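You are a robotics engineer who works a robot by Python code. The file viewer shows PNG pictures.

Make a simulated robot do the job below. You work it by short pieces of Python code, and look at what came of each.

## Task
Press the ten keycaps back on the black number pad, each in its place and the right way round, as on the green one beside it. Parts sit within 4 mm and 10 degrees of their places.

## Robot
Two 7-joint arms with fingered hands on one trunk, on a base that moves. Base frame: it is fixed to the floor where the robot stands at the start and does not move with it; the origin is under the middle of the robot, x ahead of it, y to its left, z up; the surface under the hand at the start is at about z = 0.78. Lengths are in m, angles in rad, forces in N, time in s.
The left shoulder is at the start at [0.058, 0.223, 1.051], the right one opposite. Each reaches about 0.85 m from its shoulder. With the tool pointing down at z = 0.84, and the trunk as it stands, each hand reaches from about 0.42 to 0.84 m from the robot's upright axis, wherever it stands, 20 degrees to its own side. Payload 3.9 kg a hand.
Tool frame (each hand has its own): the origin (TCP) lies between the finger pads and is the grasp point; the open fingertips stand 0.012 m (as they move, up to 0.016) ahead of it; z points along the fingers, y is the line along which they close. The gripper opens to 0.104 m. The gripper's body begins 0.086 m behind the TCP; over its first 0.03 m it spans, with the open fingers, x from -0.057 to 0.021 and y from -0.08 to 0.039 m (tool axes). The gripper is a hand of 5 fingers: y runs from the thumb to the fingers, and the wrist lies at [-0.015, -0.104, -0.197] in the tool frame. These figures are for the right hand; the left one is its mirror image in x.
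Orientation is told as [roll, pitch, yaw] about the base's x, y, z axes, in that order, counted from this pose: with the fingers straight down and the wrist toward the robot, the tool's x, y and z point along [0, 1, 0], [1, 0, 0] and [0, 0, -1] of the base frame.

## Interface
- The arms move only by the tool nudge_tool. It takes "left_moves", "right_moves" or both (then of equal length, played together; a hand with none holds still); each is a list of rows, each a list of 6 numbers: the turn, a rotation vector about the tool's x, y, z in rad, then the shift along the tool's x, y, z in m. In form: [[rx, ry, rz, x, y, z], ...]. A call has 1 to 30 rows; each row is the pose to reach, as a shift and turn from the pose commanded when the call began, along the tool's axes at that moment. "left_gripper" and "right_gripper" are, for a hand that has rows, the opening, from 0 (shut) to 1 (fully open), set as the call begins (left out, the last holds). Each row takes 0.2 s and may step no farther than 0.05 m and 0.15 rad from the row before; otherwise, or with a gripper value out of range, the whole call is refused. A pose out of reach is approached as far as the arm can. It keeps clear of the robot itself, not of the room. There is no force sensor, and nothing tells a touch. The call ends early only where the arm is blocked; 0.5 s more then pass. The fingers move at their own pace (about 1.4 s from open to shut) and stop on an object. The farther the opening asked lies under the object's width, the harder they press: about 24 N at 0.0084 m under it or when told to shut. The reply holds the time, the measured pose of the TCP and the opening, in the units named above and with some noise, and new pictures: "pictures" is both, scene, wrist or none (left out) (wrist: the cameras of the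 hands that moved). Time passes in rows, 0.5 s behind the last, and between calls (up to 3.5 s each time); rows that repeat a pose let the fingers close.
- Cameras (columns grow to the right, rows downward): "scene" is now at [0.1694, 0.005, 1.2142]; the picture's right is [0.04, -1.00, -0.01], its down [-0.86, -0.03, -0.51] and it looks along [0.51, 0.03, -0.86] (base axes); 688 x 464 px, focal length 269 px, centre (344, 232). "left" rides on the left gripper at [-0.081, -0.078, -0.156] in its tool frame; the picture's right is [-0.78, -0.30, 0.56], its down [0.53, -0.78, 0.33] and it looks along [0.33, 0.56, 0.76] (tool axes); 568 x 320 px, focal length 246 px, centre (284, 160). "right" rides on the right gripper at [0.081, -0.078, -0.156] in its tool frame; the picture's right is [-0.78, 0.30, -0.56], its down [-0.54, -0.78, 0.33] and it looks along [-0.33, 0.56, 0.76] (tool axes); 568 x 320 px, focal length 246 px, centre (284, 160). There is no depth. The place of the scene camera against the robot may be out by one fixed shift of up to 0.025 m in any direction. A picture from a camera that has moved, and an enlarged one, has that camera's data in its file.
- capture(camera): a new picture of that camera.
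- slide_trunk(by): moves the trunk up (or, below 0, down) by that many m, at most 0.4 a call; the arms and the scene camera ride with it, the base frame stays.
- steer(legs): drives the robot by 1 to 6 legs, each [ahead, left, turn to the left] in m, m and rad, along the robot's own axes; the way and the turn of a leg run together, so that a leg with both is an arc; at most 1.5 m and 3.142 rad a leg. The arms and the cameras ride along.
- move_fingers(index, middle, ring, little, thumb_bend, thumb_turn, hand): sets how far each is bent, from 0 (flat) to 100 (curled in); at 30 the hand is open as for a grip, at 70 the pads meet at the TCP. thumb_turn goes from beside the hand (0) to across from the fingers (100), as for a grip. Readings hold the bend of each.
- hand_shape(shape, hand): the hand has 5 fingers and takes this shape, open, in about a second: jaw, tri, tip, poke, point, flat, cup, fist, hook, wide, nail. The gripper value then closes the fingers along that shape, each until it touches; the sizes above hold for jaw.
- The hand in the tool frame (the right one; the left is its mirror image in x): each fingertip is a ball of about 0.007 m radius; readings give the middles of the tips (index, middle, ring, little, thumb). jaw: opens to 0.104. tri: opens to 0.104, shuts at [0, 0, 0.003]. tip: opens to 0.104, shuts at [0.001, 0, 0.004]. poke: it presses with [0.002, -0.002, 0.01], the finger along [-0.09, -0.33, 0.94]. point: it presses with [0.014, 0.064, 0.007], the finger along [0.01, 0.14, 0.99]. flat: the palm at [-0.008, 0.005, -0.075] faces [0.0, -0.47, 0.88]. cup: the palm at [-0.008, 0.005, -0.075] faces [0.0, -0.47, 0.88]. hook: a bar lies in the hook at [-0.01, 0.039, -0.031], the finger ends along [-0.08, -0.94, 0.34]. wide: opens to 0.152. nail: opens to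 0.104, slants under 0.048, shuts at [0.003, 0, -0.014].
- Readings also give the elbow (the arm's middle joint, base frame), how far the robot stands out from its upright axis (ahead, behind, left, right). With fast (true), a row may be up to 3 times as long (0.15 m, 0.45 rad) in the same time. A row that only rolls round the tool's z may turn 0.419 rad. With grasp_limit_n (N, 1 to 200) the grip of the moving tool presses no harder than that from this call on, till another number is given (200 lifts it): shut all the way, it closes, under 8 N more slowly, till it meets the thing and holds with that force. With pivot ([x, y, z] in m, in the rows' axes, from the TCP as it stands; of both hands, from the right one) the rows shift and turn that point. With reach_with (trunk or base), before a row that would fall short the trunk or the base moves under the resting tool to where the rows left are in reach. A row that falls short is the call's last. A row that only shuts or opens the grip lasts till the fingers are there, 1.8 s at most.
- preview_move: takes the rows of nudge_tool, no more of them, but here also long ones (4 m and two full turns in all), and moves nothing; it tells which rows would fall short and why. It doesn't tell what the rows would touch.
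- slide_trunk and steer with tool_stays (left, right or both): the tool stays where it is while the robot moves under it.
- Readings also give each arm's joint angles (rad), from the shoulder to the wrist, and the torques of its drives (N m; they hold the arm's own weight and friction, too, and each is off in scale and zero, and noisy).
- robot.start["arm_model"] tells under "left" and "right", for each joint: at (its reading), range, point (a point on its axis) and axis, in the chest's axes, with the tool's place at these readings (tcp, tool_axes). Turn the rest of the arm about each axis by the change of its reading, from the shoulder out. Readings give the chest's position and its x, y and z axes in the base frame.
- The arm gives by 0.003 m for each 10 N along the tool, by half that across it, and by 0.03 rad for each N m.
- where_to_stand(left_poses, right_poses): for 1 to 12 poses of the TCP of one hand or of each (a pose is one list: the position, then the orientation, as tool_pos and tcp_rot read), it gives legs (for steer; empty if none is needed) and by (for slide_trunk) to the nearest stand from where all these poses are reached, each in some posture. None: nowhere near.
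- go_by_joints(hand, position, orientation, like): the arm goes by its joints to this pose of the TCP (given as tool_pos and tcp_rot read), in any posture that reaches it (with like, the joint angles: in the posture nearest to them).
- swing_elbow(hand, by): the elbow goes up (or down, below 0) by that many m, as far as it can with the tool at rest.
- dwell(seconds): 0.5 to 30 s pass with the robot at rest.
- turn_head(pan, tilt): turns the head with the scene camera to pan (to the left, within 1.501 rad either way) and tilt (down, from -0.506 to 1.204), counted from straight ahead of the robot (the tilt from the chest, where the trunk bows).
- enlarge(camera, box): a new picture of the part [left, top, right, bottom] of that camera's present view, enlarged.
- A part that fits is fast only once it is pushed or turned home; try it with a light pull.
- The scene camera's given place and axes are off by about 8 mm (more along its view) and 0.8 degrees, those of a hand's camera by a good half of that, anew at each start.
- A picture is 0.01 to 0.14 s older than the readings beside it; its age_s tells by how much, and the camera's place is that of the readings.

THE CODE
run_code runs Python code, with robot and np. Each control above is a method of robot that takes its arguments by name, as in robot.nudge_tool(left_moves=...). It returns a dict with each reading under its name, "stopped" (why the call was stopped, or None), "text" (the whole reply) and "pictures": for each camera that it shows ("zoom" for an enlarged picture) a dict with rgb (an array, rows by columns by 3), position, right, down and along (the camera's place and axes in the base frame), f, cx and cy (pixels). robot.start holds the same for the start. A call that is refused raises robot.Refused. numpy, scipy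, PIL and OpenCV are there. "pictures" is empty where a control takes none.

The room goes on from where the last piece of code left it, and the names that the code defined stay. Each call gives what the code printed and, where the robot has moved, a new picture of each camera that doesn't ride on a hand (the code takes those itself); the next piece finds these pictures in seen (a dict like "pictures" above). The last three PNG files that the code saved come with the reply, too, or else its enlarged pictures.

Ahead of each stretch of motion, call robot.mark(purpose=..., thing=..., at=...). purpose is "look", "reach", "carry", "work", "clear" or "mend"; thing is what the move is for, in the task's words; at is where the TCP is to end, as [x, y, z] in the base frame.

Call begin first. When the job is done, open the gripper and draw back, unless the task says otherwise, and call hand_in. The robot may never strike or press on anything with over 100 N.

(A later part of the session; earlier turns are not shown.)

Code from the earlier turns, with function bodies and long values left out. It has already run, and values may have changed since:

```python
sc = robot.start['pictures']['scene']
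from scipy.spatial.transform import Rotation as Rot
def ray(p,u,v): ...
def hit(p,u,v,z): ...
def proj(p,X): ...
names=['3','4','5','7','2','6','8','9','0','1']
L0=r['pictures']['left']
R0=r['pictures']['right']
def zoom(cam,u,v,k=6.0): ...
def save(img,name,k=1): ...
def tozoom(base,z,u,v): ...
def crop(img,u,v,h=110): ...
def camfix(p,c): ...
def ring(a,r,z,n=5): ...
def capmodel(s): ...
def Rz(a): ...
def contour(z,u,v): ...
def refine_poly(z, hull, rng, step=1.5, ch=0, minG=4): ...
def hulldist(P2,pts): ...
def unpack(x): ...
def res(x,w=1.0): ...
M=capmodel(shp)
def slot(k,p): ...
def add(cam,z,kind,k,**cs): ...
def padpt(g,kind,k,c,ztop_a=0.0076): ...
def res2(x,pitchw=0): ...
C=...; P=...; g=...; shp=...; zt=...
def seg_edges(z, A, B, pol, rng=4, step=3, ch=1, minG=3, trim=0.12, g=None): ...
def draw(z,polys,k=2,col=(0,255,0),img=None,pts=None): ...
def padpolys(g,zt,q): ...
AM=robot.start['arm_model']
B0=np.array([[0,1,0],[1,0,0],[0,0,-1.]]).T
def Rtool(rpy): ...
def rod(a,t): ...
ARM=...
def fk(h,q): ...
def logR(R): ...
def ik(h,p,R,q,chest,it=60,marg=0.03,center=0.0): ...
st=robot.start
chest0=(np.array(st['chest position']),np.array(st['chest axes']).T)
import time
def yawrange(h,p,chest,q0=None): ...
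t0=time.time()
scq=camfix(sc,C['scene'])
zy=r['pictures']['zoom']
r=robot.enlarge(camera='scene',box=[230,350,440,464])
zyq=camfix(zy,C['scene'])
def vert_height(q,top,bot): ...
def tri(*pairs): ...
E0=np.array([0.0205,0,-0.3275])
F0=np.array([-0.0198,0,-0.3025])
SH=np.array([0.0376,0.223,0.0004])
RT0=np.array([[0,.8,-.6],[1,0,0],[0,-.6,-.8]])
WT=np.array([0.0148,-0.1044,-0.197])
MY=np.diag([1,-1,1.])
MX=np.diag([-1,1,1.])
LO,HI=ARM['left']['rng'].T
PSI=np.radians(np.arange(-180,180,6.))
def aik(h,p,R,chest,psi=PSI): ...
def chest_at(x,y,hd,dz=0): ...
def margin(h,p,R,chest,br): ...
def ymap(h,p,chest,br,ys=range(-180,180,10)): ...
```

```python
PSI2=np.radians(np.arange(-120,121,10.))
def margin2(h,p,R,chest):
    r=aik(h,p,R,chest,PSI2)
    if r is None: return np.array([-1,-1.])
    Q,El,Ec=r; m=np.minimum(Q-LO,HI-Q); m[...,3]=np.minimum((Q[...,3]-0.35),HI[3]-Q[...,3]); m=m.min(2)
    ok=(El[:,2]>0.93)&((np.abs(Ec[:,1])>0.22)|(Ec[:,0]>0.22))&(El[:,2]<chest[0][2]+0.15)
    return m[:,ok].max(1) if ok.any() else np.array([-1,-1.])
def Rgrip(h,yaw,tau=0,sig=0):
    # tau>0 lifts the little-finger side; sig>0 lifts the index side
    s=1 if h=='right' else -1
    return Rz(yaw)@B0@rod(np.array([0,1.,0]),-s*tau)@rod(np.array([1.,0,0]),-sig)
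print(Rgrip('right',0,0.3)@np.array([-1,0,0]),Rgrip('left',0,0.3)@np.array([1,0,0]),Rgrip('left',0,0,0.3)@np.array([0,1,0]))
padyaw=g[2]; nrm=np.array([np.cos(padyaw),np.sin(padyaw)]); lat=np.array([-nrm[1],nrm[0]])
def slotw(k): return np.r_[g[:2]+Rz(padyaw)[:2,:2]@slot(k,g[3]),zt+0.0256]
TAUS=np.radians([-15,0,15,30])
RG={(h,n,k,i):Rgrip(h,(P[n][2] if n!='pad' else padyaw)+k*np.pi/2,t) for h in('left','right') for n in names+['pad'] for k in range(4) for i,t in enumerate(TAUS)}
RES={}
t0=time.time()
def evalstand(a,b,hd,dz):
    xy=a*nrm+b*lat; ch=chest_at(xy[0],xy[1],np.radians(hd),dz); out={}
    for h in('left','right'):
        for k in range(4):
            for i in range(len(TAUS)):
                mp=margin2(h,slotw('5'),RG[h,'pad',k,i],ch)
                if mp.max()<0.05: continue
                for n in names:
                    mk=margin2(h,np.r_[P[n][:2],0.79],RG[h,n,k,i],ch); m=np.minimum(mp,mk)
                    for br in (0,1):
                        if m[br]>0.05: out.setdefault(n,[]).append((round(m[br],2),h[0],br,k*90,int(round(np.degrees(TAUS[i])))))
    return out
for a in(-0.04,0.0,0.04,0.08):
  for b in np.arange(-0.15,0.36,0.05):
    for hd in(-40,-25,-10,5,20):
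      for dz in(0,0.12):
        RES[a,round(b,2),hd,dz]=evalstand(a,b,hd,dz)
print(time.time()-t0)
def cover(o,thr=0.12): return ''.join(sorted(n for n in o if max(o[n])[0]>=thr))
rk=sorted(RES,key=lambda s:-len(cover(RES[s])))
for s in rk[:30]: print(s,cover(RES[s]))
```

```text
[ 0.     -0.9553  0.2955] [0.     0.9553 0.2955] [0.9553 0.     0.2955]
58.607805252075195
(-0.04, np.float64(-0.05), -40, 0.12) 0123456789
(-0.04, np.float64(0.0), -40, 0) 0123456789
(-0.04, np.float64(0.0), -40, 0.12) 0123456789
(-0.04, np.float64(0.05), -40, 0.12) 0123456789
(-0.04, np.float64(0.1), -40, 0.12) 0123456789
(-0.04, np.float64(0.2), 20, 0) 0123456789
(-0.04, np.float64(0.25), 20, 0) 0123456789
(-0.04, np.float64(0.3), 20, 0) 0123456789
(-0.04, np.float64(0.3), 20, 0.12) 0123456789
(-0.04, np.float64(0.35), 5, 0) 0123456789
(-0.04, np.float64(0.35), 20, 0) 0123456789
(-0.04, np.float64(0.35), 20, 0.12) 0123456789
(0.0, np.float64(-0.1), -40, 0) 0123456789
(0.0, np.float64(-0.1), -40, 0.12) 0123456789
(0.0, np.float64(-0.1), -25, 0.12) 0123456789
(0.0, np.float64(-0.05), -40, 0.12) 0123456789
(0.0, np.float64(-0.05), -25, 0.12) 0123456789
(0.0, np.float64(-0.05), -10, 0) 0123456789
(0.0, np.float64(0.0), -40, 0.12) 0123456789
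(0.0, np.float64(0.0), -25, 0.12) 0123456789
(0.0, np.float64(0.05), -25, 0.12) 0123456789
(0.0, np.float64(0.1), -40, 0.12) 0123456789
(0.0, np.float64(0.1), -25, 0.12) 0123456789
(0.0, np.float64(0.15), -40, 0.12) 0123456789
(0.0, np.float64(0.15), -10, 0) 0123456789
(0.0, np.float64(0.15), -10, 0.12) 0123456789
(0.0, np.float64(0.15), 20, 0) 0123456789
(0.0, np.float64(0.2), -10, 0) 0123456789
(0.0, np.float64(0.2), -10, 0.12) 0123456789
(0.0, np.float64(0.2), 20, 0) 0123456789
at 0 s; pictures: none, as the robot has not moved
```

```python
def score(o,taus=(-15,0,15,30)):
    return min([max([e[0] for e in o.get(n,[]) if e[4] in taus]+[-1]) for n in names])
for taus in ((-15,0,15,30),(0,15),(0,)):
    rk=sorted(RES,key=lambda s:-score(RES[s],taus))
    print(taus,[(tuple(float(x) for x in s),float(score(RES[s],taus))) for s in rk[:12]])
def show(o,top=7):
    for n in sorted(names): print(' ',n,[(float(e[0]),)+e[1:] for e in sorted(o.get(n,[]),reverse=True)[:top]])
for s in [(0,0,0,0),(0,0,0,0.12),(0,0,-10,0),(0,0.15,-10,0.12),(0,0.05,-25,0.12)]:
    print(s); show(evalstand(*s))
```

```text
0.32), ((0.08, 0.25, -25.0, 0.12), 0.31), ((0.08, 0.25, -10.0, 0.0), 0.31), ((0.08, 0.25, -10.0, 0.12), 0.31), ((0.08, 0.15, 20.0, 0.12), 0.3), ((0.08, 0.3, -25.0, 0.0), 0.3)]
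(0,) [((0.04, 0.2, -10.0, 0.12), 0.39), ((0.08, 0.3, -25.0, 0.12), 0.34), ((0.08, 0.2, -10.0, 0.12), 0.32), ((0.08, 0.25, 20.0, 0.12), 0.32), ((0.08, 0.25, -25.0, 0.12), 0.31), ((0.08, -0.15, -40.0, 0.12), 0.29), ((0.08, 0.3, -25.0, 0.0), 0.29), ((0.08, 0.2, 20.0, 0.0), 0.28), ((0.04, 0.15, -10.0, 0.12), 0.27), ((0.08, 0.15, 5.0, 0.12), 0.27), ((0.08, 0.25, -10.0, 0.0), 0.27), ((0.04, 0.25, -25.0, 0.0), 0.26)]
(0, 0, 0, 0)
  0 [(0.17, 'r', 1, 180, 15), (0.17, 'r', 0, 180, 15)]
  1 [(0.19, 'l', 1, 270, 15), (0.19, 'l', 0, 270, 15), (0.13, 'l', 1, 270, 30), (0.13, 'l', 0, 270, 30), (0.07, 'r', 1, 180, 15), (0.07, 'r', 0, 180, 15), (0.07, 'l', 1, 270, 0)]
  2 [(0.3, 'l', 0, 180, 15), (0.26, 'l', 0, 180, 30), (0.24, 'l', 1, 180, 30), (0.08, 'l', 1, 180, 15)]
  3 [(0.13, 'l', 1, 270, 30), (0.13, 'l', 0, 270, 30)]
  4 []
  5 [(0.3, 'l', 1, 270, 0), (0.3, 'l', 1, 270, -15), (0.27, 'l', 1, 180, 15), (0.27, 'l', 0, 180, 15), (0.26, 'l', 1, 180, 30), (0.26, 'l', 0, 180, 30), (0.24, 'l', 1, 90, 0)]
  6 [(0.44, 'l', 1, 180, 15), (0.43, 'l', 0, 180, 15), (0.42, 'l', 1, 180, 30), (0.39, 'l', 1, 270, -15), (0.39, 'l', 0, 270, -15), (0.35, 'l', 1, 180, 0), (0.35, 'l', 1, 180, -15)]
  7 [(0.44, 'l', 1, 180, 15), (0.43, 'l', 0, 180, 15), (0.42, 'l', 1, 180, 30), (0.35, 'l', 1, 180, 0), (0.35, 'l', 1, 180, -15), (0.35, 'l', 0, 180, 0), (0.35, 'l', 0, 180, -15)]
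  8 [(0.34, 'r', 1, 180, 30), (0.34, 'r', 0, 180, 30), (0.34, 'l', 1, 180, -15), (0.34, 'l', 0, 180, -15), (0.3, 'r', 1, 90, 0), (0.3, 'r', 0, 90, 0), (0.24, 'l', 1, 90, 0)]
  9 [(0.34, 'r', 1, 180, 30), (0.34, 'r', 0, 180, 30), (0.25, 'r', 1, 90, 0), (0.25, 'r', 0, 90, 0), (0.19, 'l', 1, 180, -15), (0.19, 'l', 0, 180, -15), (0.17, 'r', 1, 180, 15)]
(0, 0, 0, 0.12)
  0 []
  1 [(0.31, 'l', 1, 270, 30), (0.31, 'l', 0, 270, 30), (0.25, 'r', 1, 180, 30), (0.25, 'r', 0, 180, 30), (0.21, 'l', 1, 270, 15), (0.21, 'l', 0, 270, 15), (0.19, 'l', 1, 0, -15)]
  2 [(0.07, 'l', 1, 180, 30), (0.07, 'l', 0, 180, 30)]
  3 [(0.19, 'l', 1, 0, -15), (0.19, 'l', 0, 0, -15), (0.12, 'l', 0, 0, 0), (0.1, 'l', 0, 0, 15)]
  4 []
  5 [(0.42, 'l', 0, 180, 15), (0.37, 'l', 0, 180, 0), (0.37, 'l', 0, 180, -15), (0.35, 'l', 1, 270, 15), (0.33, 'l', 1, 180, 30), (0.33, 'l', 1, 90, 15), (0.32, 'l', 1, 270, 0)]
  6 [(0.5, 'l', 1, 180, 0), (0.5, 'l', 0, 180, 0), (0.44, 'l', 1, 180, 15), (0.42, 'l', 0, 180, 15), (0.37, 'l', 1, 180, -15), (0.37, 'l', 0, 270, -15), (0.37, 'l', 0, 180, -15)]
  7 [(0.5, 'l', 0, 180, 0), (0.46, 'l', 1, 180, 15), (0.45, 'l', 1, 180, 0), (0.43, 'l', 1, 180, 30), (0.42, 'l', 1, 270, -15), (0.42, 'l', 0, 180, 15), (0.37, 'l', 1, 180, -15)]
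  8 [(0.34, 'r', 0, 90, 15), (0.34, 'r', 0, 90, 0), (0.33, 'r', 1, 90, 15), (0.33, 'l', 1, 90, 15), (0.31, 'l', 0, 180, -15), (0.3, 'r', 1, 180, 30), (0.3, 'r', 1, 90, 0)]
  9 [(0.32, 'r', 0, 90, 0), (0.3, 'r', 1, 180, 30), (0.3, 'r', 1, 90, 0), (0.3, 'r', 0, 180, 30), (0.27, 'r', 1, 90, 15), (0.27, 'r', 0, 90, 15), (0.17, 'l', 1, 90, 30)]
(0, 0, -10, 0)
  0 [(0.28, 'l', 1, 180, 30), (0.28, 'l', 0, 180, 30), (0.16, 'l', 1, 270, -15), (0.16, 'l', 0, 270, -15)]
  1 [(0.27, 'l', 1, 270, 0), (0.27, 'l', 0, 270, 0), (0.16, 'l', 1, 270, 15), (0.16, 'l', 0, 270, 15), (0.14, 'l', 1, 270, -15), (0.14, 'l', 0, 270, -15), (0.1, 'r', 1, 180, 30)]
  2 [(0.43, 'l', 1, 270, -15), (0.43, 'l', 0, 270, -15), (0.42, 'l', 1, 180, 30), (0.38, 'l', 0, 180, 15), (0.36, 'l', 0, 180, 0), (0.31, 'l', 0, 180, 30), (0.29, 'l', 0, 180, -15)]
  3 [(0.11, 'l', 1, 270, 15), (0.11, 'l', 0, 270, 15)]
  4 [(0.27, 'l', 1, 90, 15), (0.18, 'l', 1, 90, 30), (0.18, 'l', 0, 90, 30), (0.13, 'l', 0, 90, 15), (0.1, 'l', 1, 90, 0)]
  5 [(0.27, 'l', 1, 90, 15), (0.22, 'l', 1, 180, 30), (0.22, 'l', 0, 180, 30), (0.2, 'l', 1, 270, 0), (0.18, 'l', 1, 270, -15), (0.16, 'l', 1, 90, 30), (0.16, 'l', 0, 90, 30)]
  6 [(0.47, 'l', 1, 270, -15), (0.42, 'l', 1, 180, 30), (0.38, 'l', 1, 180, 15), (0.38, 'l', 0, 180, 15), (0.36, 'l', 1, 180, 0), (0.36, 'l', 0, 270, -15), (0.36, 'l', 0, 180, 0)]
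  7 [(0.42, 'l', 1, 180, 30), (0.38, 'l', 1, 180, 15), (0.38, 'l', 0, 180, 15), (0.36, 'l', 1, 180, 0), (0.36, 'l', 0, 180, 0), (0.32, 'l', 1, 270, -15), (0.31, 'l', 0, 180, 30)]
  8 [(0.36, 'l', 1, 180, 0), (0.36, 'l', 0, 180, 0), (0.3, 'l', 1, 180, -15), (0.3, 'l', 0, 180, -15), (0.24, 'l', 1, 180, 15), (0.24, 'l', 0, 180, 15), (0.18, 'r', 0, 90, 0)]
  9 [(0.31, 'l', 1, 180, 0), (0.31, 'l', 0, 180, 0), (0.3, 'l', 1, 180, -15), (0.3, 'l', 0, 180, -15), (0.27, 'l', 1, 90, 15), (0.18, 'r', 0, 90, 0), (0.18, 'l', 1, 90, 30)]
(0, 0.15, -10, 0.12)
  0 [(0.24, 'r', 1, 180, 0), (0.24, 'r', 0, 180, 0), (0.05, 'r', 1, 180, -15), (0.05, 'r', 0, 180, -15)]
  1 [(0.55, 'r', 1, 180, 30), (0.49, 'r', 0, 180, 30), (0.49, 'r', 0, 90, -15), (0.4, 'r', 1, 180, 15), (0.4, 'r', 0, 180, 15), (0.31, 'r', 1, 90, 0), (0.31, 'r', 0, 90, 0)]
  2 [(0.22, 'r', 1, 180, 0), (0.22, 'r', 0, 180, 0), (0.05, 'r', 1, 180, -15), (0.05, 'r', 0, 180, -15)]
  3 [(0.31, 'l', 1, 90, -15), (0.31, 'l', 0, 90, -15), (0.27, 'l', 1, 270, 0), (0.27, 'l', 0, 270, 0), (0.18, 'l', 1, 270, 15), (0.18, 'l', 0, 270, 15), (0.17, 'l', 1, 0, 30)]
  4 [(0.19, 'l', 1, 90, 0), (0.18, 'l', 1, 90, -15), (0.18, 'l', 0, 90, -15), (0.17, 'l', 0, 90, 0)]
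  5 [(0.33, 'l', 1, 270, 0), (0.33, 'l', 1, 90, 0), (0.32, 'l', 1, 270, -15), (0.32, 'l', 0, 270, -15), (0.31, 'l', 1, 90, -15), (0.31, 'l', 0, 90, -15), (0.28, 'l', 1, 180, 15)]
  6 [(0.52, 'l', 1, 180, -15), (0.52, 'l', 0, 180, -15), (0.51, 'l', 0, 180, 0), (0.49, 'l', 1, 180, 0), (0.4, 'r', 1, 180, 15), (0.4, 'r', 0, 180, 15), (0.4, 'l', 0, 180, 15)]
  7 [(0.57, 'l', 0, 180, 15), (0.55, 'l', 0, 180, 0), (0.53, 'l', 1, 180, 15), (0.52, 'l', 0, 180, -15), (0.46, 'l', 1, 180, 0), (0.4, 'r', 1, 180, 15), (0.4, 'r', 0, 180, 15)]
  8 [(0.55, 'r', 0, 180, 30), (0.45, 'r', 0, 90, 0), (0.42, 'r', 0, 90, 15), (0.4, 'r', 0, 180, 15), (0.38, 'r', 1, 90, 0), (0.36, 'r', 0, 90, -15), (0.33, 'r', 1, 90, 15)]
  9 [(0.55, 'r', 0, 180, 30), (0.43, 'r', 0, 90, 0), (0.4, 'r', 1, 180, 15), (0.4, 'r', 0, 180, 15), (0.38, 'r', 1, 90, 0), (0.36, 'r', 1, 180, 30), (0.32, 'r', 0, 90, -15)]
(0, 0.05, -25, 0.12)
  0 [(0.37, 'l', 1, 180, 30), (0.36, 'l', 0, 180, 30), (0.34, 'l', 1, 270, -15), (0.34, 'l', 0, 270, -15), (0.15, 'l', 1, 180, 15), (0.15, 'l', 0, 180, 15)]
  1 [(0.28, 'l', 1, 270, -15), (0.28, 'l', 0, 270, -15), (0.26, 'l', 1, 270, 0), (0.26, 'l', 0, 270, 0), (0.14, 'l', 1, 270, 15), (0.14, 'l', 0, 270, 15), (0.11, 'r', 0, 90, 15)]
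  2 [(0.47, 'l', 1, 180, 15), (0.47, 'l', 0, 180, 15), (0.45, 'l', 0, 180, 0), (0.42, 'l', 1, 270, -15), (0.42, 'l', 0, 270, -15), (0.42, 'l', 0, 180, -15), (0.41, 'l', 1, 180, 30)]
  3 [(0.14, 'l', 1, 270, 15), (0.14, 'l', 0, 270, 15), (0.1, 'l', 1, 90, 0), (0.1, 'l', 0, 90, 0), (0.08, 'l', 1, 270, 30), (0.08, 'l', 0, 270, 30)]
  4 [(0.28, 'l', 1, 90, 15), (0.26, 'l', 1, 90, 30), (0.17, 'l', 1, 180, -15), (0.17, 'l', 0, 180, -15), (0.14, 'l', 0, 90, 30), (0.13, 'l', 1, 90, 0), (0.13, 'l', 0, 90, 0)]
  5 [(0.31, 'l', 1, 270, -15), (0.31, 'l', 0, 270, -15), (0.28, 'l', 1, 90, 15), (0.26, 'l', 1, 270, 0), (0.21, 'l', 1, 180, 30), (0.21, 'l', 0, 180, 30), (0.2, 'l', 1, 90, 30)]
  6 [(0.47, 'l', 0, 180, 15), (0.45, 'l', 0, 180, 0), (0.42, 'l', 1, 270, -15), (0.42, 'l', 1, 180, -15), (0.42, 'l', 0, 180, -15), (0.37, 'l', 1, 180, 0), (0.36, 'l', 0, 180, 30)]
  7 [(0.47, 'l', 0, 180, 15), (0.45, 'l', 0, 180, 0), (0.43, 'l', 1, 180, 30), (0.42, 'l', 0, 180, -15), (0.39, 'l', 1, 180, 15), (0.36, 'l', 1, 270, -15), (0.36, 'l', 0, 180, 30)]
  8 [(0.45, 'l', 1, 180, 0), (0.45, 'l', 0, 180, 0), (0.42, 'l', 0, 180, -15), (0.4, 'l', 1, 180, -15), (0.38, 'l', 1, 180, 15), (0.38, 'l', 0, 180, 15), (0.28, 'l', 1, 90, 15)]
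  9 [(0.45, 'l', 1, 180, 0), (0.45, 'l', 0, 180, 0), (0.42, 'l', 1, 180, -15), (0.42, 'l', 0, 180, -15), (0.29, 'l', 1, 180, 15), (0.29, 'l', 0, 180, 15), (0.28, 'l', 1, 90, 15)]
at 0 s; pictures: none, as the robot has not moved
```

```python
def evalstand2(a,b,hd,dz,taus=(0,)):
    xy=a*nrm+b*lat; ch=chest_at(xy[0],xy[1],np.radians(hd),dz); out={}
    for h in('left','right'):
        br=0 if h=='left' else 1
        for k in range(4):
            for t in taus:
                for n in names:
                    mp=margin2(h,slotw(n),Rgrip(h,padyaw+k*np.pi/2,np.radians(t)),ch)
                    if mp.max()<0.05: continue
                    mk=margin2(h,np.r_[P[n][:2],0.79],Rgrip(h,P[n][2]+k*np.pi/2,np.radians(t)),ch); m=np.minimum(mp,mk)
                    if m[br]>0.05: out.setdefault(n,[]).append((round(m[br],2),h[0],k*90,t))
    return out
for s in [(0.04,0.2,-10,0.12),(0.04,0.2,-10,0.06),(0.04,0.2,-10,0.2),(0.04,0.15,-10,0.12)]:
    print(s); show(evalstand2(*s,taus=(0,20)),9)
xy=0.04*nrm+0.2*lat; print(xy); ch=chest_at(*xy,np.radians(-10),0.12)
for n in names+['pad']:
    p=np.r_[P[n][:2],0.79] if n!='pad' else np.r_[g[:2],0.81]
    print('%4s'%n,ymap('left',p,ch,0),' ',ymap('right',p,ch,1))
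```

```text
(0.04, 0.2, -10, 0.12)
  0 [(0.38, 'r', 180, 0)]
  1 [(0.46, 'r', 180, 20), (0.38, 'r', 90, 0), (0.37, 'r', 180, 0), (0.06, 'r', 90, 20), (0.05, 'r', 270, 20)]
  2 [(0.43, 'r', 180, 0), (0.18, 'r', 180, 20), (0.11, 'r', 270, 20), (0.07, 'r', 270, 0)]
  3 [(0.31, 'l', 90, 0), (0.2, 'l', 0, 20), (0.18, 'l', 270, 0), (0.06, 'l', 0, 0)]
  4 [(0.32, 'l', 90, 0), (0.11, 'l', 0, 20)]
  5 [(0.28, 'l', 180, 20), (0.26, 'r', 180, 0), (0.24, 'l', 90, 0), (0.22, 'l', 270, 0), (0.21, 'l', 0, 20), (0.17, 'l', 180, 0), (0.14, 'r', 180, 20), (0.09, 'r', 270, 20), (0.08, 'r', 270, 0)]
  6 [(0.45, 'r', 180, 0), (0.44, 'r', 180, 20), (0.41, 'l', 180, 0), (0.32, 'r', 90, 0), (0.28, 'r', 0, 0), (0.24, 'l', 180, 20), (0.14, 'r', 270, 20), (0.1, 'r', 270, 0), (0.1, 'r', 90, 20)]
  7 [(0.61, 'l', 180, 0), (0.43, 'r', 180, 20), (0.41, 'l', 180, 20), (0.36, 'r', 180, 0), (0.25, 'l', 90, 0), (0.24, 'r', 90, 0), (0.17, 'l', 0, 20), (0.14, 'l', 270, 0), (0.05, 'r', 270, 20)]
  8 [(0.41, 'r', 180, 0), (0.37, 'r', 90, 0), (0.27, 'r', 0, 0), (0.14, 'r', 180, 20), (0.14, 'r', 90, 20), (0.09, 'r', 0, 20), (0.08, 'r', 270, 20), (0.08, 'r', 270, 0)]
  9 [(0.43, 'r', 180, 0), (0.35, 'r', 90, 0), (0.32, 'r', 180, 20), (0.14, 'r', 270, 20), (0.13, 'r', 90, 20), (0.11, 'r', 270, 0)]
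(0.04, 0.2, -10, 0.06)
  0 [(0.38, 'r', 180, 0), (0.12, 'r', 180, 20), (0.06, 'r', 270, 20)]
  1 [(0.4, 'r', 180, 20), (0.38, 'r', 180, 0), (0.28, 'r', 90, 0), (0.09, 'r', 90, 20)]
  2 [(0.43, 'r', 180, 0), (0.38, 'r', 180, 20), (0.1, 'r', 270, 20), (0.05, 'r', 270, 0)]
  3 [(0.32, 'l', 90, 0), (0.14, 'l', 0, 20), (0.08, 'l', 270, 0)]
  4 [(0.31, 'l', 90, 0), (0.06, 'l', 0, 20)]
  5 [(0.32, 'r', 180, 0), (0.25, 'l', 180, 20), (0.14, 'r', 180, 20), (0.12, 'l', 270, 0), (0.12, 'l', 90, 0), (0.11, 'r', 270, 20), (0.11, 'l', 0, 20), (0.07, 'r', 270, 0)]
  6 [(0.49, 'r', 180, 0), (0.44, 'r', 180, 20), (0.43, 'l', 180, 0), (0.26, 'l', 180, 20), (0.25, 'r', 0, 0), (0.24, 'r', 90, 0), (0.2, 'l', 90, 0), (0.15, 'r', 270, 20), (0.12, 'r', 270, 0)]
  7 [(0.58, 'l', 180, 0), (0.52, 'r', 180, 20), (0.41, 'l', 180, 20), (0.37, 'r', 180, 0), (0.25, 'r', 90, 0), (0.24, 'l', 90, 0), (0.15, 'l', 270, 0), (0.09, 'l', 0, 20), (0.06, 'r', 90, 20)]
  8 [(0.43, 'r', 180, 0), (0.38, 'r', 90, 0), (0.3, 'r', 180, 20), (0.25, 'r', 0, 0), (0.22, 'r', 90, 20), (0.11, 'r', 270, 20), (0.1, 'r', 0, 20), (0.09, 'r', 270, 0)]
  9 [(0.47, 'r', 180, 0), (0.44, 'r', 180, 20), (0.36, 'r', 90, 0), (0.18, 'r', 90, 20), (0.13, 'r', 270, 20), (0.13, 'r', 270, 0)]
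(0.04, 0.2, -10, 0.2)
  0 [(0.36, 'r', 180, 0)]
  1 [(0.56, 'r', 180, 20), (0.36, 'r', 90, 0), (0.35, 'r', 180, 0), (0.07, 'r', 0, 20)]
  2 [(0.41, 'r', 180, 0), (0.1, 'r', 270, 20)]
  3 [(0.38, 'l', 270, 0), (0.27, 'l', 0, 0), (0.25, 'l', 270, 20), (0.17, 'l', 0, 20)]
  4 [(0.27, 'l', 90, 0)]
  5 [(0.4, 'l', 0, 20), (0.38, 'l', 180, 0), (0.31, 'l', 270, 0), (0.27, 'l', 90, 0), (0.26, 'l', 0, 0), (0.25, 'l', 180, 20), (0.17, 'r', 180, 0), (0.09, 'r', 270, 20), (0.08, 'r', 270, 0)]
  6 [(0.51, 'r', 180, 20), (0.38, 'r', 90, 0), (0.35, 'l', 180, 0), (0.33, 'r', 180, 0), (0.18, 'l', 180, 20), (0.15, 'r', 0, 20), (0.13, 'r', 270, 20), (0.11, 'r', 270, 0)]
  7 [(0.61, 'l', 180, 0), (0.38, 'l', 180, 20), (0.34, 'r', 180, 20), (0.29, 'r', 180, 0), (0.23, 'l', 90, 0), (0.18, 'r', 90, 0)]
  8 [(0.42, 'r', 90, 0), (0.38, 'r', 180, 0), (0.19, 'r', 0, 0), (0.08, 'r', 270, 20), (0.08, 'r', 270, 0), (0.05, 'r', 90, 20)]
  9 [(0.44, 'r', 90, 0), (0.28, 'r', 180, 0), (0.24, 'r', 180, 20), (0.13, 'r', 270, 20), (0.13, 'r', 270, 0)]
(0.04, 0.15, -10, 0.12)
  0 [(0.22, 'r', 180, 0)]
  1 [(0.43, 'r', 180, 20), (0.25, 'r', 90, 0), (0.22, 'r', 180, 0), (0.09, 'r', 90, 20)]
  2 [(0.28, 'r', 180, 0), (0.16, 'l', 180, 20), (0.15, 'l', 180, 0)]
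  3 [(0.36, 'l', 90, 0), (0.16, 'l', 270, 0), (0.12, 'l', 0, 20)]
  4 [(0.31, 'l', 90, 0)]
  5 [(0.28, 'l', 90, 0), (0.23, 'l', 180, 20), (0.21, 'l', 270, 0), (0.19, 'r', 180, 0), (0.12, 'l', 180, 0), (0.1, 'l', 0, 20)]
  6 [(0.56, 'l', 180, 0), (0.42, 'r', 180, 20), (0.4, 'l', 180, 20), (0.33, 'r', 180, 0), (0.29, 'r', 90, 0), (0.28, 'l', 90, 0), (0.22, 'r', 0, 0)]
  7 [(0.57, 'l', 180, 0), (0.51, 'l', 180, 20), (0.36, 'r', 180, 20), (0.24, 'l', 90, 0), (0.2, 'l', 270, 0), (0.19, 'r', 180, 0), (0.1, 'l', 0, 20), (0.09, 'r', 90, 0)]
  8 [(0.4, 'r', 90, 0), (0.26, 'r', 180, 0), (0.2, 'r', 0, 0), (0.18, 'r', 180, 20), (0.17, 'r', 90, 20), (0.17, 'l', 90, 0)]
  9 [(0.39, 'r', 90, 0), (0.34, 'r', 180, 20), (0.32, 'r', 180, 0), (0.16, 'r', 90, 20)]
[0.0715 0.191 ]
   3 ........#|#########|#########|####+....|   .........|.........|.........|.........|
   4 .........|....#####|#####....|.........|   .........|.........|.........|.........|
   5 #########|###++++++|++++++..+|++#######|   .........|.......++|++#######|#####+++.|
   7 ...######|#########|#######++|+........|   ......+++|#########|#########|#####+...|
   2 .........|.........|.........|.........|   .........|.+#######|##+###+..|.........|
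   6 ......+##|#########|++.......|.........|   #########|#########|#########|#########|
   8 .........|.........|.........|.........|   #########|#########|#########|#########|
   9 .........|.........|.........|.........|   ..+######|#########|#########|#+.......|
   0 .........|.........|.........|.........|   ......+##|#########|######...|.........|
   1 .........|.........|.........|.........|   #####++++|.......++|+########|#########|
 pad ########+|++.......|++..+++##|#########|   ###++++++|+..++++++|##++++###|#########|
at 0 s; pictures: none, as the robot has not moved
```

```python
LOG=[]
def rec(r):
    global last
    last=r; LOG.append({k:v for k,v in r.items() if k!='pictures'})
    if r['stopped']: print('STOPPED',r['stopped'])
    return r
def chest_of(r): return (np.array(r['chest position']),np.array(r['chest axes']).T)
robot.mark(purpose='reach',thing='keycap 8',at=[0.535,-0.172,0.80])
r=rec(robot.slide_trunk(by=0.11)); print(r['text'])
```

```text
time_s: 2.0
left_tool_pos: [0.5239, 0.3236, 1.1481]
left_tcp_rot: [-0.004, 0.002, -0.001]
left_finger_gap: 0.1038
left_shape: jaw
left_bend: [30.0, 30.0, 30.0, 30.0, 30.0, 97.0]
left_fingertips: [[-0.0054, 0.0579, 0.0026], [0.0113, 0.0592, 0.0044], [0.0285, 0.0602, -0.0004], [0.0434, 0.0569, -0.0189], [0.0, -0.0589, 0.0019]]
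left_joint angles: [1.276, 0.721, -0.387, 1.689, 0.888, -1.958, 0.4]
left_joint torques: [14.73, 4.31, 2.47, 0.96, -0.04, 0.97, 0.06]
left_elbow: [0.264, 0.435, 1.1044]
right_tool_pos: [0.4945, -0.1069, 1.1228]
right_tcp_rot: [-0.003, 0.005, -0.001]
right_finger_gap: 0.1036
right_shape: jaw
right_bend: [30.0, 30.0, 30.0, 30.0, 30.0, 97.0]
right_fingertips: [[0.0062, 0.0585, 0.0032], [-0.0109, 0.0591, 0.0045], [-0.0282, 0.0591, -0.0003], [-0.043, 0.0569, -0.0191], [0.0004, -0.0587, 0.0012]]
right_joint angles: [1.744, 0.595, -1.241, 1.862, -1.965, 1.712, -1.974]
right_joint torques: [18.16, -1.33, 5.87, 0.68, -0.76, -0.12, 0.1]
right_elbow: [0.2998, -0.3924, 1.2118]
trunk travel left (down, up): [-0.285, 0.106]
robot x, y, heading: [-0.0013, 0.0002, -0.0]
stands out: [0.601, 0.375, 0.512, 0.461]
chest position: [-0.0147, 0.0007, 1.1716]
chest axes: [[0.999, 0.0, -0.0437], [0.0, 1.0, -0.0008], [0.0437, 0.0007, 0.999]]
head pan, tilt: [0.04, 0.869]
at 2 s; pictures: scene
```

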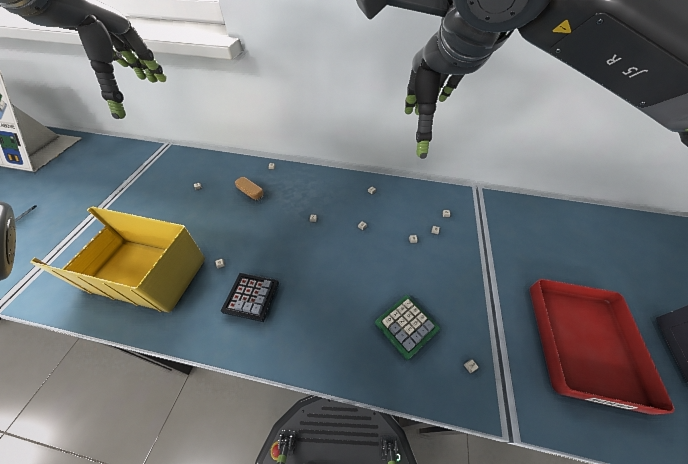

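```python
sc1=seen['scene']; print({k:v for k,v in sc1.items() if k!='rgb'})
chest1=chest_of(last); rd1=last
r=robot.enlarge(camera='scene',box=[60,310,500,464]); zf=r['pictures']['zoom']
save(np.clip((zf['rgb']/255.)**0.55*255,0,255).astype(np.uint8),'a.png',2); print(zf['rgb'].shape,zf['f'],zf['cx'],zf['cy'])
L1=robot.capture(camera='left')['pictures']['left']; R1=robot.capture(camera='right')['pictures']['right']
def Tcam(p):
    Rn=np.stack([p['right'],p['down'],p['along']],1); U,_,Vt=np.linalg.svd(Rn); return np.array(p['position']),U@Vt
for h,p,rd in (('left',L0,st),('left',L1,rd1),('right',R0,st),('right',R1,rd1)):
    o_,Rc=Tcam(p); Rt=Rtool(rd[h+'_tcp_rot']); print(h,Rt.T@(o_-rd[h+'_tool_pos']),Rot.from_matrix(Rt.T@Rc).as_rotvec())
for p,rd in ((sc,st),(sc1,rd1)):
    o_,Rc=Tcam(p); cp,cR=chest_of(rd); print(cR.T@(o_-cp),Rot.from_matrix(cR.T@Rc).as_rotvec())
save(np.vstack([L1['rgb'],R1['rgb']]),'b.png',2)
```

```text
{'position': array([0.1123, 0.005 , 1.3463]), 'right': array([ 0.0401, -0.9992, -0.001 ]), 'down': array([-0.7903, -0.0311, -0.6119]), 'along': array([ 0.6114,  0.0253, -0.7909]), 'f': 269.2, 'cx': 344.0, 'cy': 232.0, 'age_s': 0.048}
(464, 688, 3) 420.9 444.1 101.2
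left [-0.0826 -0.0788 -0.1545] [-0.6722 -0.6725 -2.5044]
left [-0.0833 -0.0771 -0.1568] [-0.6752 -0.67   -2.5045]
right [ 0.0825 -0.078  -0.1584] [-0.6753  0.6738  2.5051]
right [ 0.0815 -0.0777 -0.1553] [-0.6735  0.6665  2.5068]
[0.1198 0.0045 0.18  ] [-1.8455  1.7731 -0.6493]
[0.1192 0.0042 0.1801] [-1.8456  1.773  -0.6494]
at 2 s; pictures: a.png, b.png
```

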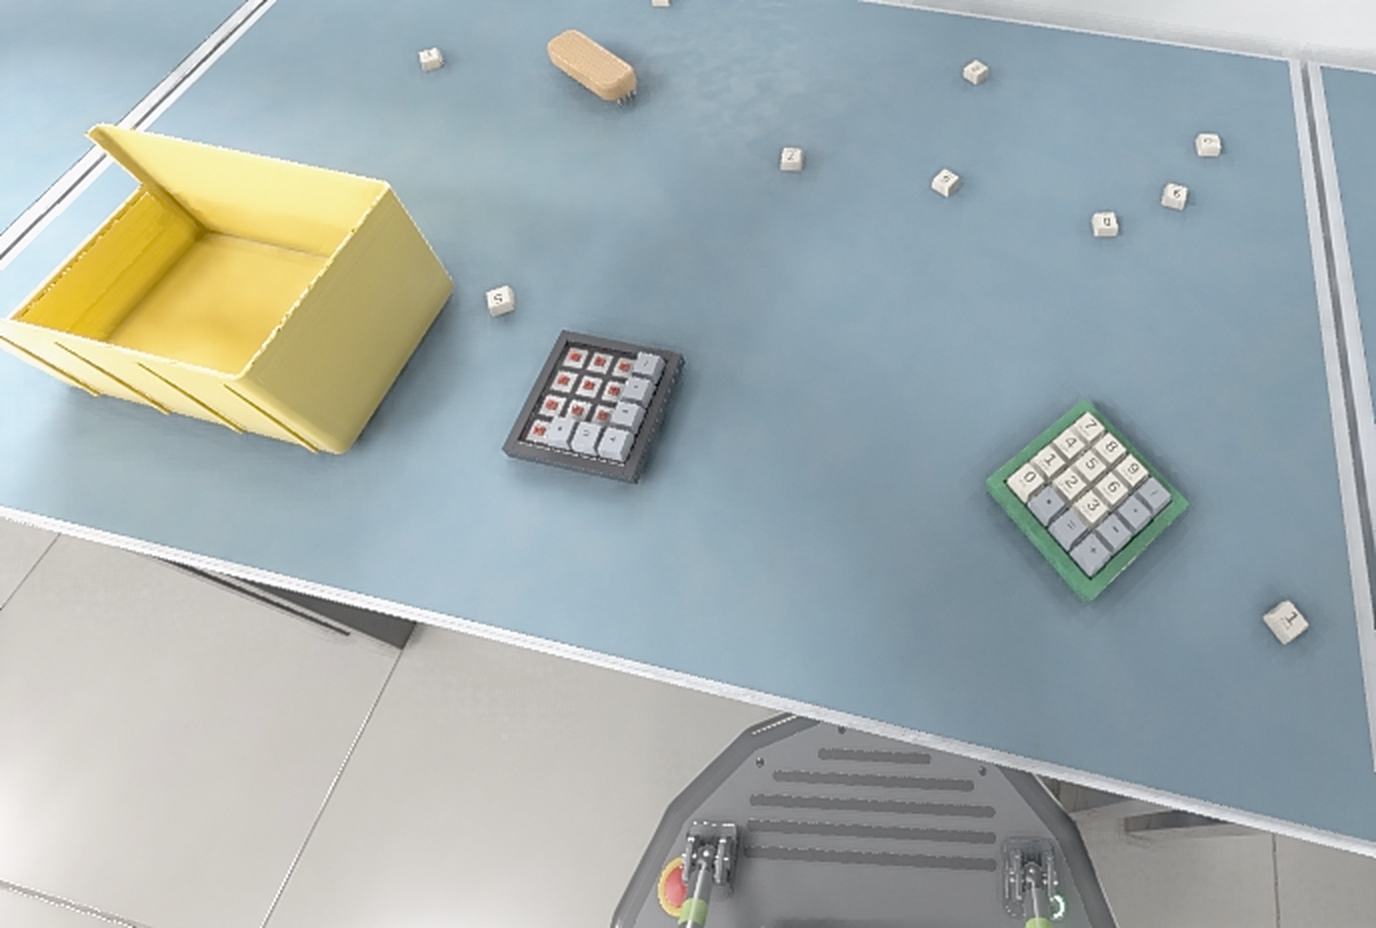

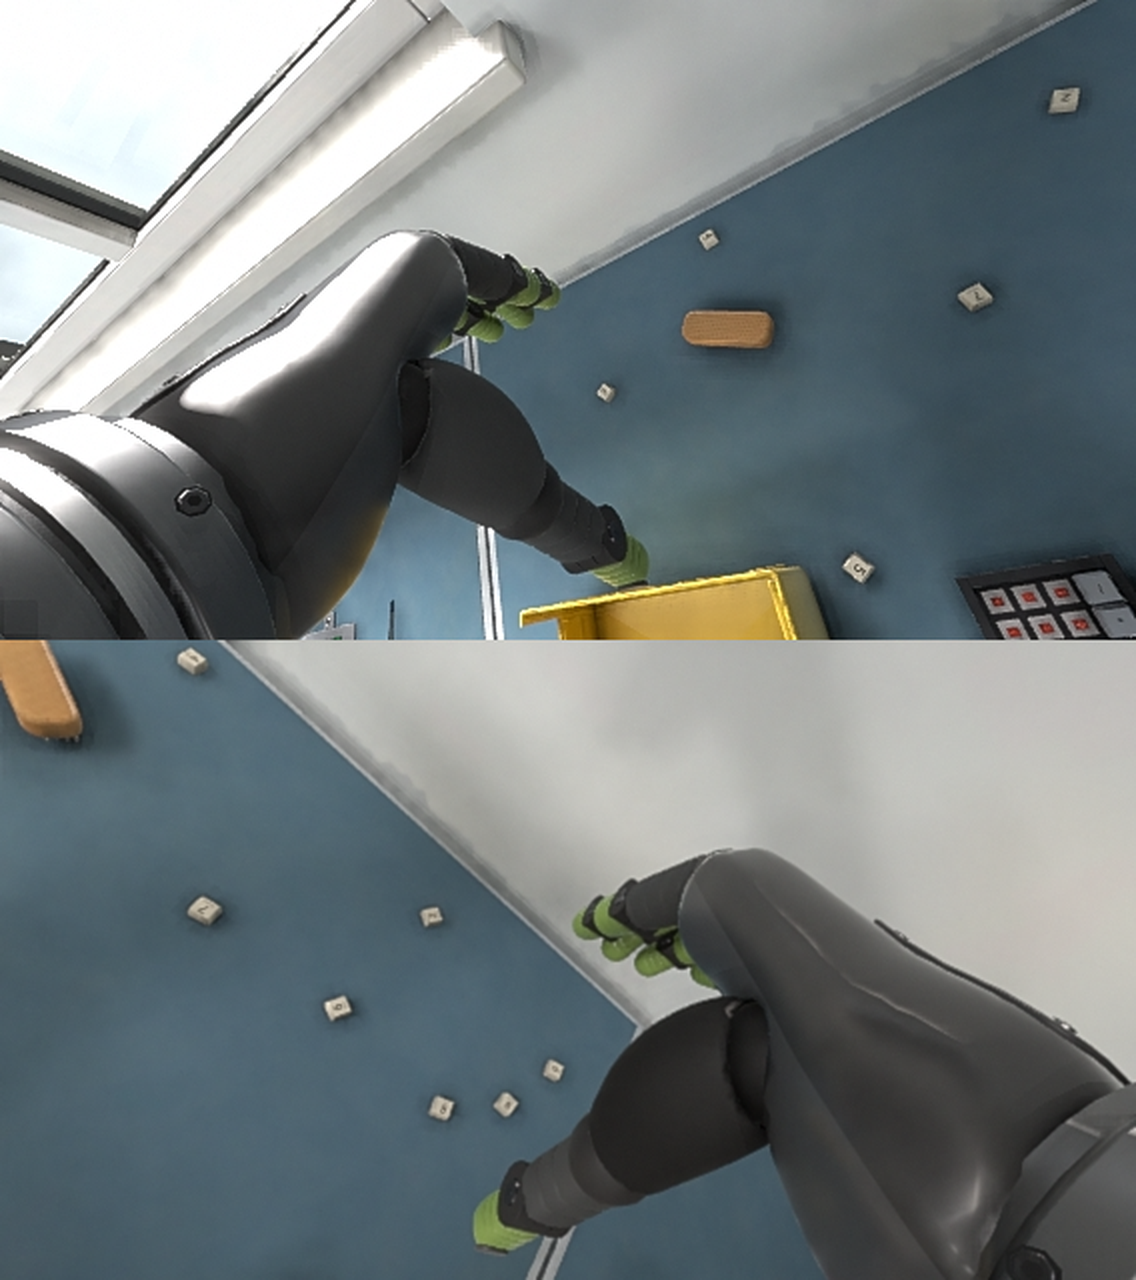

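```python
za=zoom('scene',145,358); zc=zoom('scene',445,428); zd=zoom('scene',215,45); ze=zoom('scene',255,160)
gam=lambda a:np.clip((a/255.)**0.5*255,0,255).astype(np.uint8)
save(np.vstack([np.hstack([gam(za['rgb']),gam(zc['rgb'])]),np.hstack([zd['rgb'],ze['rgb']])]),'a.png')
zfq=camfix(zf,C['scene'])
def tb(p): return np.array([p[:2]@nrm,p[:2]@lat,p[2]])
for u,v in [(403,650),(417,622),(160,562),(350,633),(1127,832),(1060,812)]:
    print((u,v),[tb(hit(zfq,u/2,v/2,z)) for z in (0,0.2,0.5)])
print('base outline',[hit(zfq,u/2,v/2,0.25) for u,v in [(795,714),(750,731),(668,808),(615,915),(1040,782),(1078,828),(1114,925)]])
sc1q=camfix(sc1,C['scene']); L1q=camfix(L1,C['left'])
for a,b in [((229,46),(503/2,57/2)),((232,58),(523/2,83/2)),((238,39),(500/2,22/2)),((244,50),(523/2,40/2))]:
    print('sill',tb(tri((sc1q,*a),(L1q,*b))))
print('cap4',tb(np.r_[P['4'][:2],zt]),'cap2',tb(np.r_[P['2'][:2],zt]),'cap0',tb(np.r_[P['0'][:2],zt]),'cap3',tb(np.r_[P['3'][:2],zt]))
save(zoom('left',250,30,4)['rgb'],'b.png',2)
```

```text
(403, 650) [array([0.2028, 0.7289, 0.    ]), array([0.1897, 0.6227, 0.2   ]), array([0.1701, 0.4633, 0.5   ])]
(417, 622) [array([0.2401, 0.729 , 0.    ]), array([0.2215, 0.6228, 0.2   ]), array([0.1936, 0.4633, 0.5   ])]
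(160, 562) [array([0.2364, 1.1529, 0.    ]), array([0.2184, 0.9838, 0.2   ]), array([0.1913, 0.7301, 0.5   ])]
(350, 633) [array([0.2072, 0.8157, 0.    ]), array([0.1935, 0.6966, 0.2   ]), array([0.1729, 0.5179, 0.5   ])]
(1127, 832) [array([ 0.2015, -0.2933,  0.    ]), array([ 0.1886, -0.248 ,  0.2   ]), array([ 0.1693, -0.18  ,  0.5   ])]
(1060, 812) [array([ 0.205 , -0.2072,  0.    ]), array([ 0.1916, -0.1746,  0.2   ]), array([ 0.1714, -0.1258,  0.5   ])]
base outline [array([0.2357, 0.0956, 0.25  ]), array([0.2173, 0.1436, 0.25  ]), array([0.1446, 0.2203, 0.25  ]), array([0.0565, 0.2554, 0.25  ]), array([ 0.1845, -0.1751,  0.25  ]), array([ 0.1463, -0.2122,  0.25  ]), array([ 0.0701, -0.2407,  0.25  ])]
sill [0.7918 0.4327 1.1091]
sill [0.789  0.4331 1.0834]
sill [0.8324 0.4274 1.1123]
sill [0.8389 0.4231 1.0857]
cap4 [0.7566 0.3801 0.7813] cap2 [0.7134 0.0456 0.7813] cap0 [ 0.6642 -0.1713  0.7813] cap3 [0.62   0.5644 0.7813]
at 2 s; pictures: a.png, b.png
```

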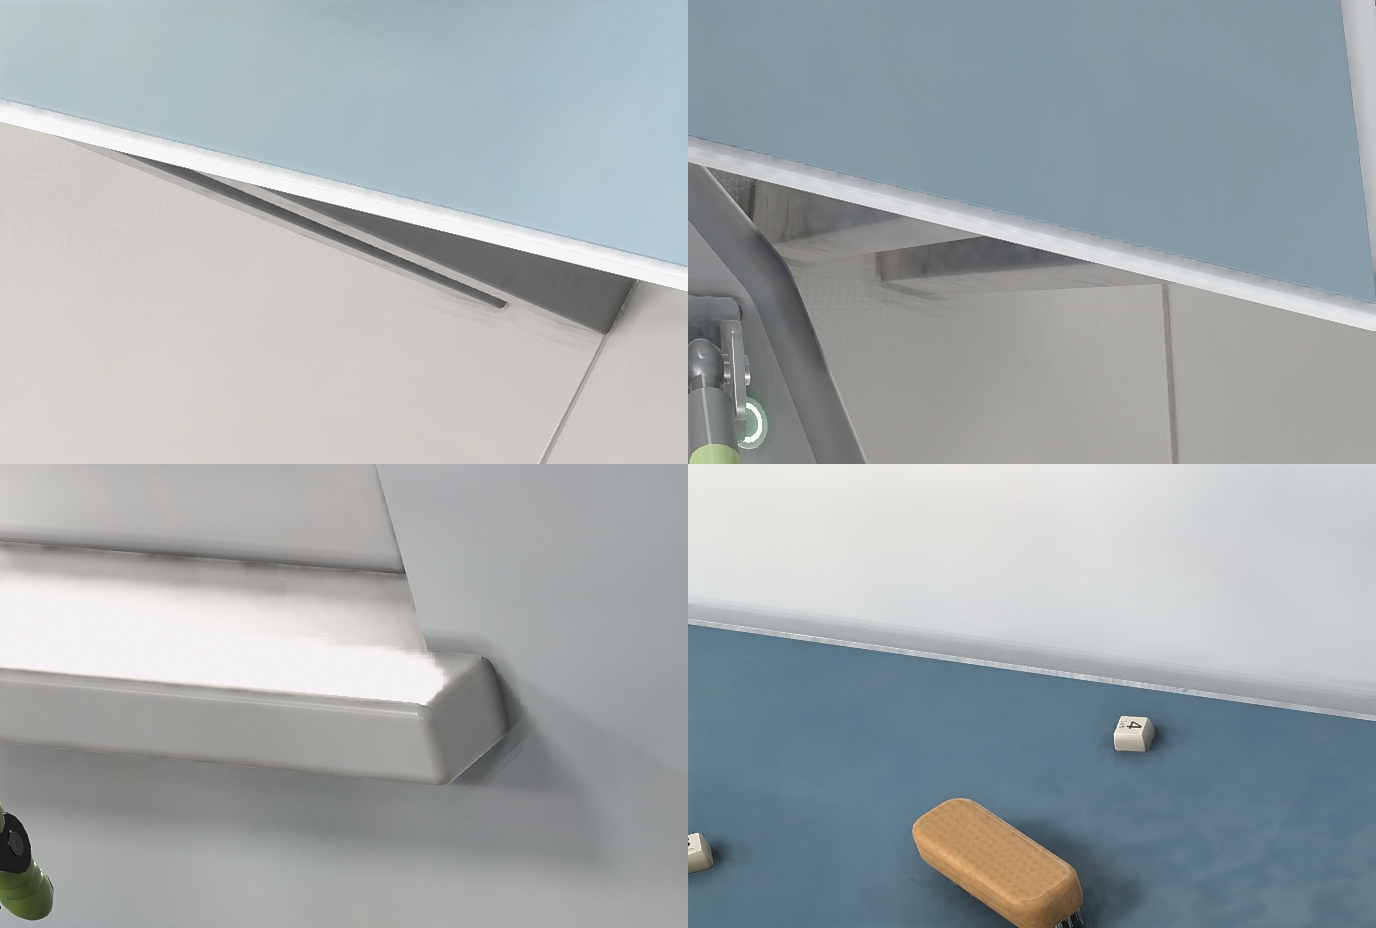

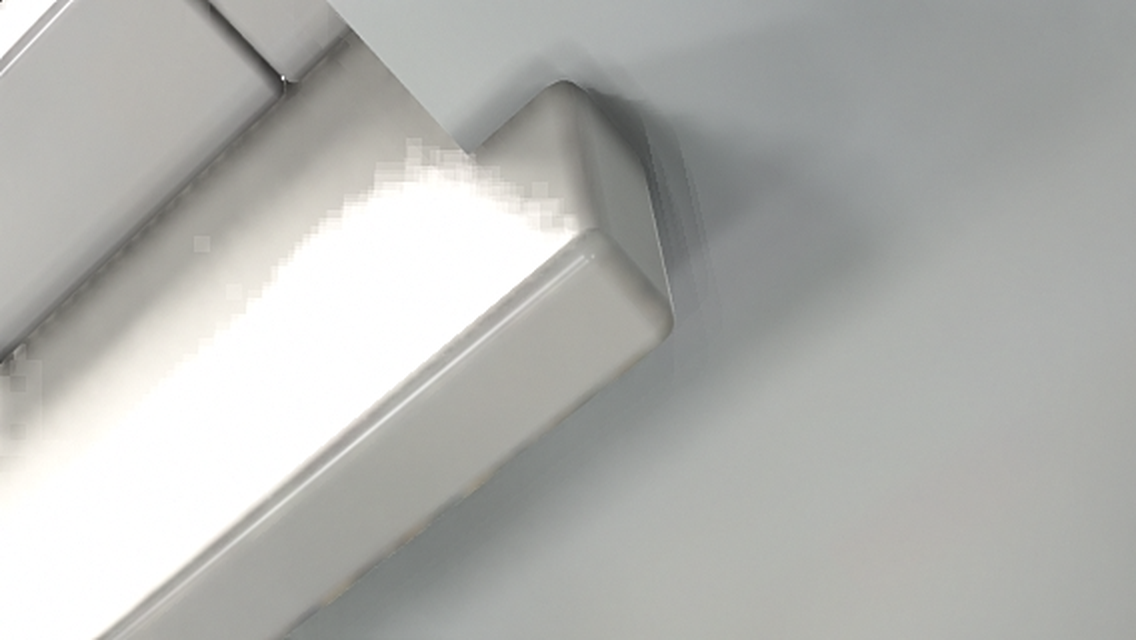

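```python
def chest_at(x,y,hd,dz=0):
    return (np.array([x,y,0])+Rz(hd)@(chest1[0]+[0.0013,0,dz]),Rz(hd)@chest1[1])
out=[]
for a in (0.04,0.06,0.08):
  for b in (0.15,0.18,0.21,0.24):
    for hd in (-20,-15,-10,-5,0):
        o_=evalstand2(a,b,hd,0); out.append((score(o_),a,b,hd))
out.sort(reverse=True); print([tuple(float(x) for x in e) for e in out[:15]])
show(evalstand2(0.06,0.2,-10,0,taus=(0,20)),9)
show(evalstand2(0.08,0.2,-10,0,taus=(0,20)),9)
# more calibration views
def capobs(cam,base,n,Cc,Pn=None):
    Pn=P[n] if Pn is None else Pn
    c=np.r_[Pn[:2],zt+0.005]; u,v=proj(camfix(base,Cc),c)
    W,H=(688,464) if cam=='scene' else (568,320)
    if not(8<u<W-8 and 8<v<H-8): return None
    z=zoom(cam,u,v); u,v=proj(camfix(z,Cc),c)
    try: return (cam,n,z,contour(z,u,v))
    except Exception as e: return None
obs1=[capobs('scene',sc1,n,C['scene']) for n in names]+[capobs('left',L1,n,C['left']) for n in '34572']+[capobs('right',R1,n,C['right']) for n in '4726890']
obs1=[o_ for o_ in obs1 if o_]
M=capmodel(shp)
for cam,n,z,pts in obs1:
    P2=proj(camfix(z,C[cam]),M@Rz(P[n][2]).T+np.r_[P[n][:2],zt]); d=hulldist(P2,pts); print(cam,n,len(pts),d.mean().round(2),d.std().round(2))
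zb1=zoom('scene',250,297); zl1=zoom('left',530,300)
```

```text
Traceback (most recent call last):
  File "code19", line 8, in <module>
    o_=evalstand2(a,b,hd,0); out.append((score(o_),a,b,hd))
                                         ~~~~~^^^^
  File "code14", line 3, in score
    return min([max([e[0] for e in o.get(n,[]) if e[4] in taus]+[-1]) for n in names])
                                                  ~^^^
IndexError: tuple index out of range
at 2 s; pictures: none, as the robot has not moved
```

```python
def score2(o): return min([max([e[0] for e in o.get(n,[])]+[-1]) for n in names])
out=[]
for a in (0.04,0.06,0.08):
  for b in (0.15,0.18,0.21,0.24):
    for hd in (-20,-15,-10,-5,0):
        o_=evalstand2(a,b,hd,0); out.append((score2(o_),a,b,hd))
out.sort(reverse=True); print([tuple(float(x) for x in e) for e in out[:15]])
show(evalstand2(0.06,0.2,-10,0,taus=(0,20)),9)
show(evalstand2(0.08,0.2,-10,0,taus=(0,20)),9)
def capobs(cam,base,n,Cc,Pn=None):
    Pn=P[n] if Pn is None else Pn
    c=np.r_[Pn[:2],zt+0.005]; u,v=proj(camfix(base,Cc),c)
    W,H=(688,464) if cam=='scene' else (568,320)
    if not(8<u<W-8 and 8<v<H-8): return None
    z=zoom(cam,u,v); u,v=proj(camfix(z,Cc),c)
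    try: return (cam,n,z,contour(z,u,v))
    except Exception as e: return None
obs1=[capobs('scene',sc1,n,C['scene']) for n in names]+[capobs('left',L1,n,C['left']) for n in '34572']+[capobs('right',R1,n,C['right']) for n in '4726890']
obs1=[o_ for o_ in obs1 if o_]
M=capmodel(shp)
for cam,n,z,pts in obs1:
    P2=proj(camfix(z,C[cam]),M@Rz(P[n][2]).T+np.r_[P[n][:2],zt]); d=hulldist(P2,pts); print(cam,n,len(pts),d.mean().round(2),d.std().round(2))
zb1=zoom('scene',250,297); zl1=zoom('left',530,300)
```

```text
[(0.28, 0.08, 0.21, -10.0), (0.28, 0.06, 0.24, -15.0), (0.27, 0.06, 0.21, -10.0), (0.26, 0.08, 0.24, -5.0), (0.26, 0.08, 0.18, -5.0), (0.26, 0.06, 0.24, -10.0), (0.26, 0.06, 0.21, -15.0), (0.25, 0.08, 0.18, -10.0), (0.25, 0.06, 0.18, -10.0), (0.24, 0.08, 0.24, -15.0), (0.24, 0.08, 0.21, -15.0), (0.23, 0.08, 0.21, -5.0), (0.23, 0.08, 0.15, -10.0), (0.23, 0.06, 0.18, -15.0), (0.21, 0.08, 0.24, -10.0)]
  0 [(0.38, 'r', 180, 0), (0.06, 'r', 270, 20)]
  1 [(0.46, 'r', 180, 20), (0.4, 'r', 90, 0), (0.37, 'r', 180, 0), (0.1, 'r', 90, 20)]
  2 [(0.43, 'r', 180, 0), (0.1, 'r', 270, 20), (0.06, 'r', 270, 0)]
  3 [(0.28, 'l', 90, 0), (0.22, 'l', 270, 0), (0.21, 'l', 0, 20), (0.08, 'l', 0, 0), (0.06, 'l', 270, 20)]
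  4 [(0.27, 'l', 90, 0)]
  5 [(0.28, 'r', 180, 0), (0.27, 'l', 270, 0), (0.27, 'l', 90, 0), (0.24, 'l', 180, 20), (0.24, 'l', 0, 20), (0.2, 'l', 180, 0), (0.13, 'r', 180, 20), (0.1, 'r', 270, 20), (0.08, 'l', 0, 0)]
  6 [(0.49, 'r', 180, 20), (0.46, 'r', 180, 0), (0.39, 'l', 180, 0), (0.33, 'r', 90, 0), (0.22, 'l', 180, 20), (0.17, 'r', 0, 0), (0.15, 'r', 270, 20), (0.13, 'r', 270, 0), (0.12, 'r', 0, 20)]
  7 [(0.62, 'l', 180, 0), (0.47, 'r', 180, 20), (0.41, 'l', 180, 20), (0.35, 'r', 180, 0), (0.23, 'r', 90, 0), (0.2, 'l', 90, 0), (0.09, 'l', 270, 0)]
  8 [(0.41, 'r', 180, 0), (0.32, 'r', 90, 0), (0.28, 'r', 0, 0), (0.17, 'r', 180, 20), (0.17, 'r', 90, 20), (0.1, 'r', 270, 20), (0.09, 'r', 270, 0), (0.06, 'r', 0, 20)]
  9 [(0.45, 'r', 180, 0), (0.34, 'r', 180, 20), (0.31, 'r', 90, 0), (0.15, 'r', 90, 20), (0.14, 'r', 270, 0), (0.13, 'r', 270, 20)]
  0 [(0.38, 'r', 180, 0), (0.06, 'r', 270, 20)]
  1 [(0.41, 'r', 180, 20), (0.38, 'r', 180, 0), (0.38, 'r', 90, 0), (0.06, 'r', 270, 20)]
  2 [(0.43, 'r', 180, 0), (0.27, 'r', 180, 20), (0.09, 'r', 270, 20), (0.05, 'r', 270, 0)]
  3 [(0.32, 'l', 90, 0), (0.17, 'l', 270, 0), (0.16, 'l', 0, 20), (0.05, 'l', 0, 0)]
  4 [(0.34, 'l', 90, 0), (0.16, 'l', 0, 20)]
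  5 [(0.26, 'r', 180, 0), (0.22, 'l', 180, 20), (0.22, 'l', 90, 0), (0.21, 'l', 270, 0), (0.21, 'l', 0, 20), (0.15, 'l', 180, 0), (0.13, 'r', 180, 20), (0.1, 'r', 270, 20), (0.06, 'r', 270, 0)]
  6 [(0.46, 'r', 180, 20), (0.46, 'r', 180, 0), (0.41, 'l', 180, 0), (0.34, 'r', 90, 0), (0.27, 'r', 0, 0), (0.24, 'l', 180, 20), (0.15, 'r', 270, 20), (0.11, 'r', 270, 0), (0.1, 'r', 0, 20)]
  7 [(0.61, 'l', 180, 0), (0.47, 'r', 180, 20), (0.4, 'l', 180, 20), (0.36, 'r', 180, 0), (0.27, 'l', 90, 0), (0.24, 'r', 90, 0), (0.19, 'l', 0, 20), (0.15, 'l', 270, 0)]
  8 [(0.43, 'r', 90, 0), (0.42, 'r', 180, 0), (0.28, 'r', 0, 0), (0.13, 'r', 180, 20), (0.13, 'r', 90, 20), (0.1, 'r', 270, 20), (0.1, 'r', 0, 20), (0.07, 'r', 270, 0)]
  9 [(0.42, 'r', 180, 0), (0.39, 'r', 90, 0), (0.31, 'r', 180, 20), (0.15, 'r', 270, 20), (0.13, 'r', 270, 0), (0.13, 'r', 90, 20)]
scene 3 93 -0.0 2.15
scene 4 82 0.09 2.1
scene 5 118 -0.02 2.91
scene 7 99 0.04 2.48
scene 2 91 0.21 2.23
scene 6 99 0.24 2.7
scene 8 109 0.07 2.82
scene 9 106 0.05 2.76
scene 0 102 0.07 2.57
scene 1 163 0.12 4.32
left 3 110 0.18 3.63
left 4 110 0.31 3.78
left 5 175 0.06 5.98
left 7 183 0.37 5.5
left 2 192 0.53 6.62
right 4 171 0.45 6.05
right 7 181 -0.02 4.83
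right 2 130 0.03 2.98
right 6 152 -0.17 2.55
right 8 150 -0.05 1.18
right 9 138 -0.02 1.12
right 0 125 -0.01 1.68
at 2 s; pictures: 087_zoom.png, 088_zoom.png, 089_zoom.png
```

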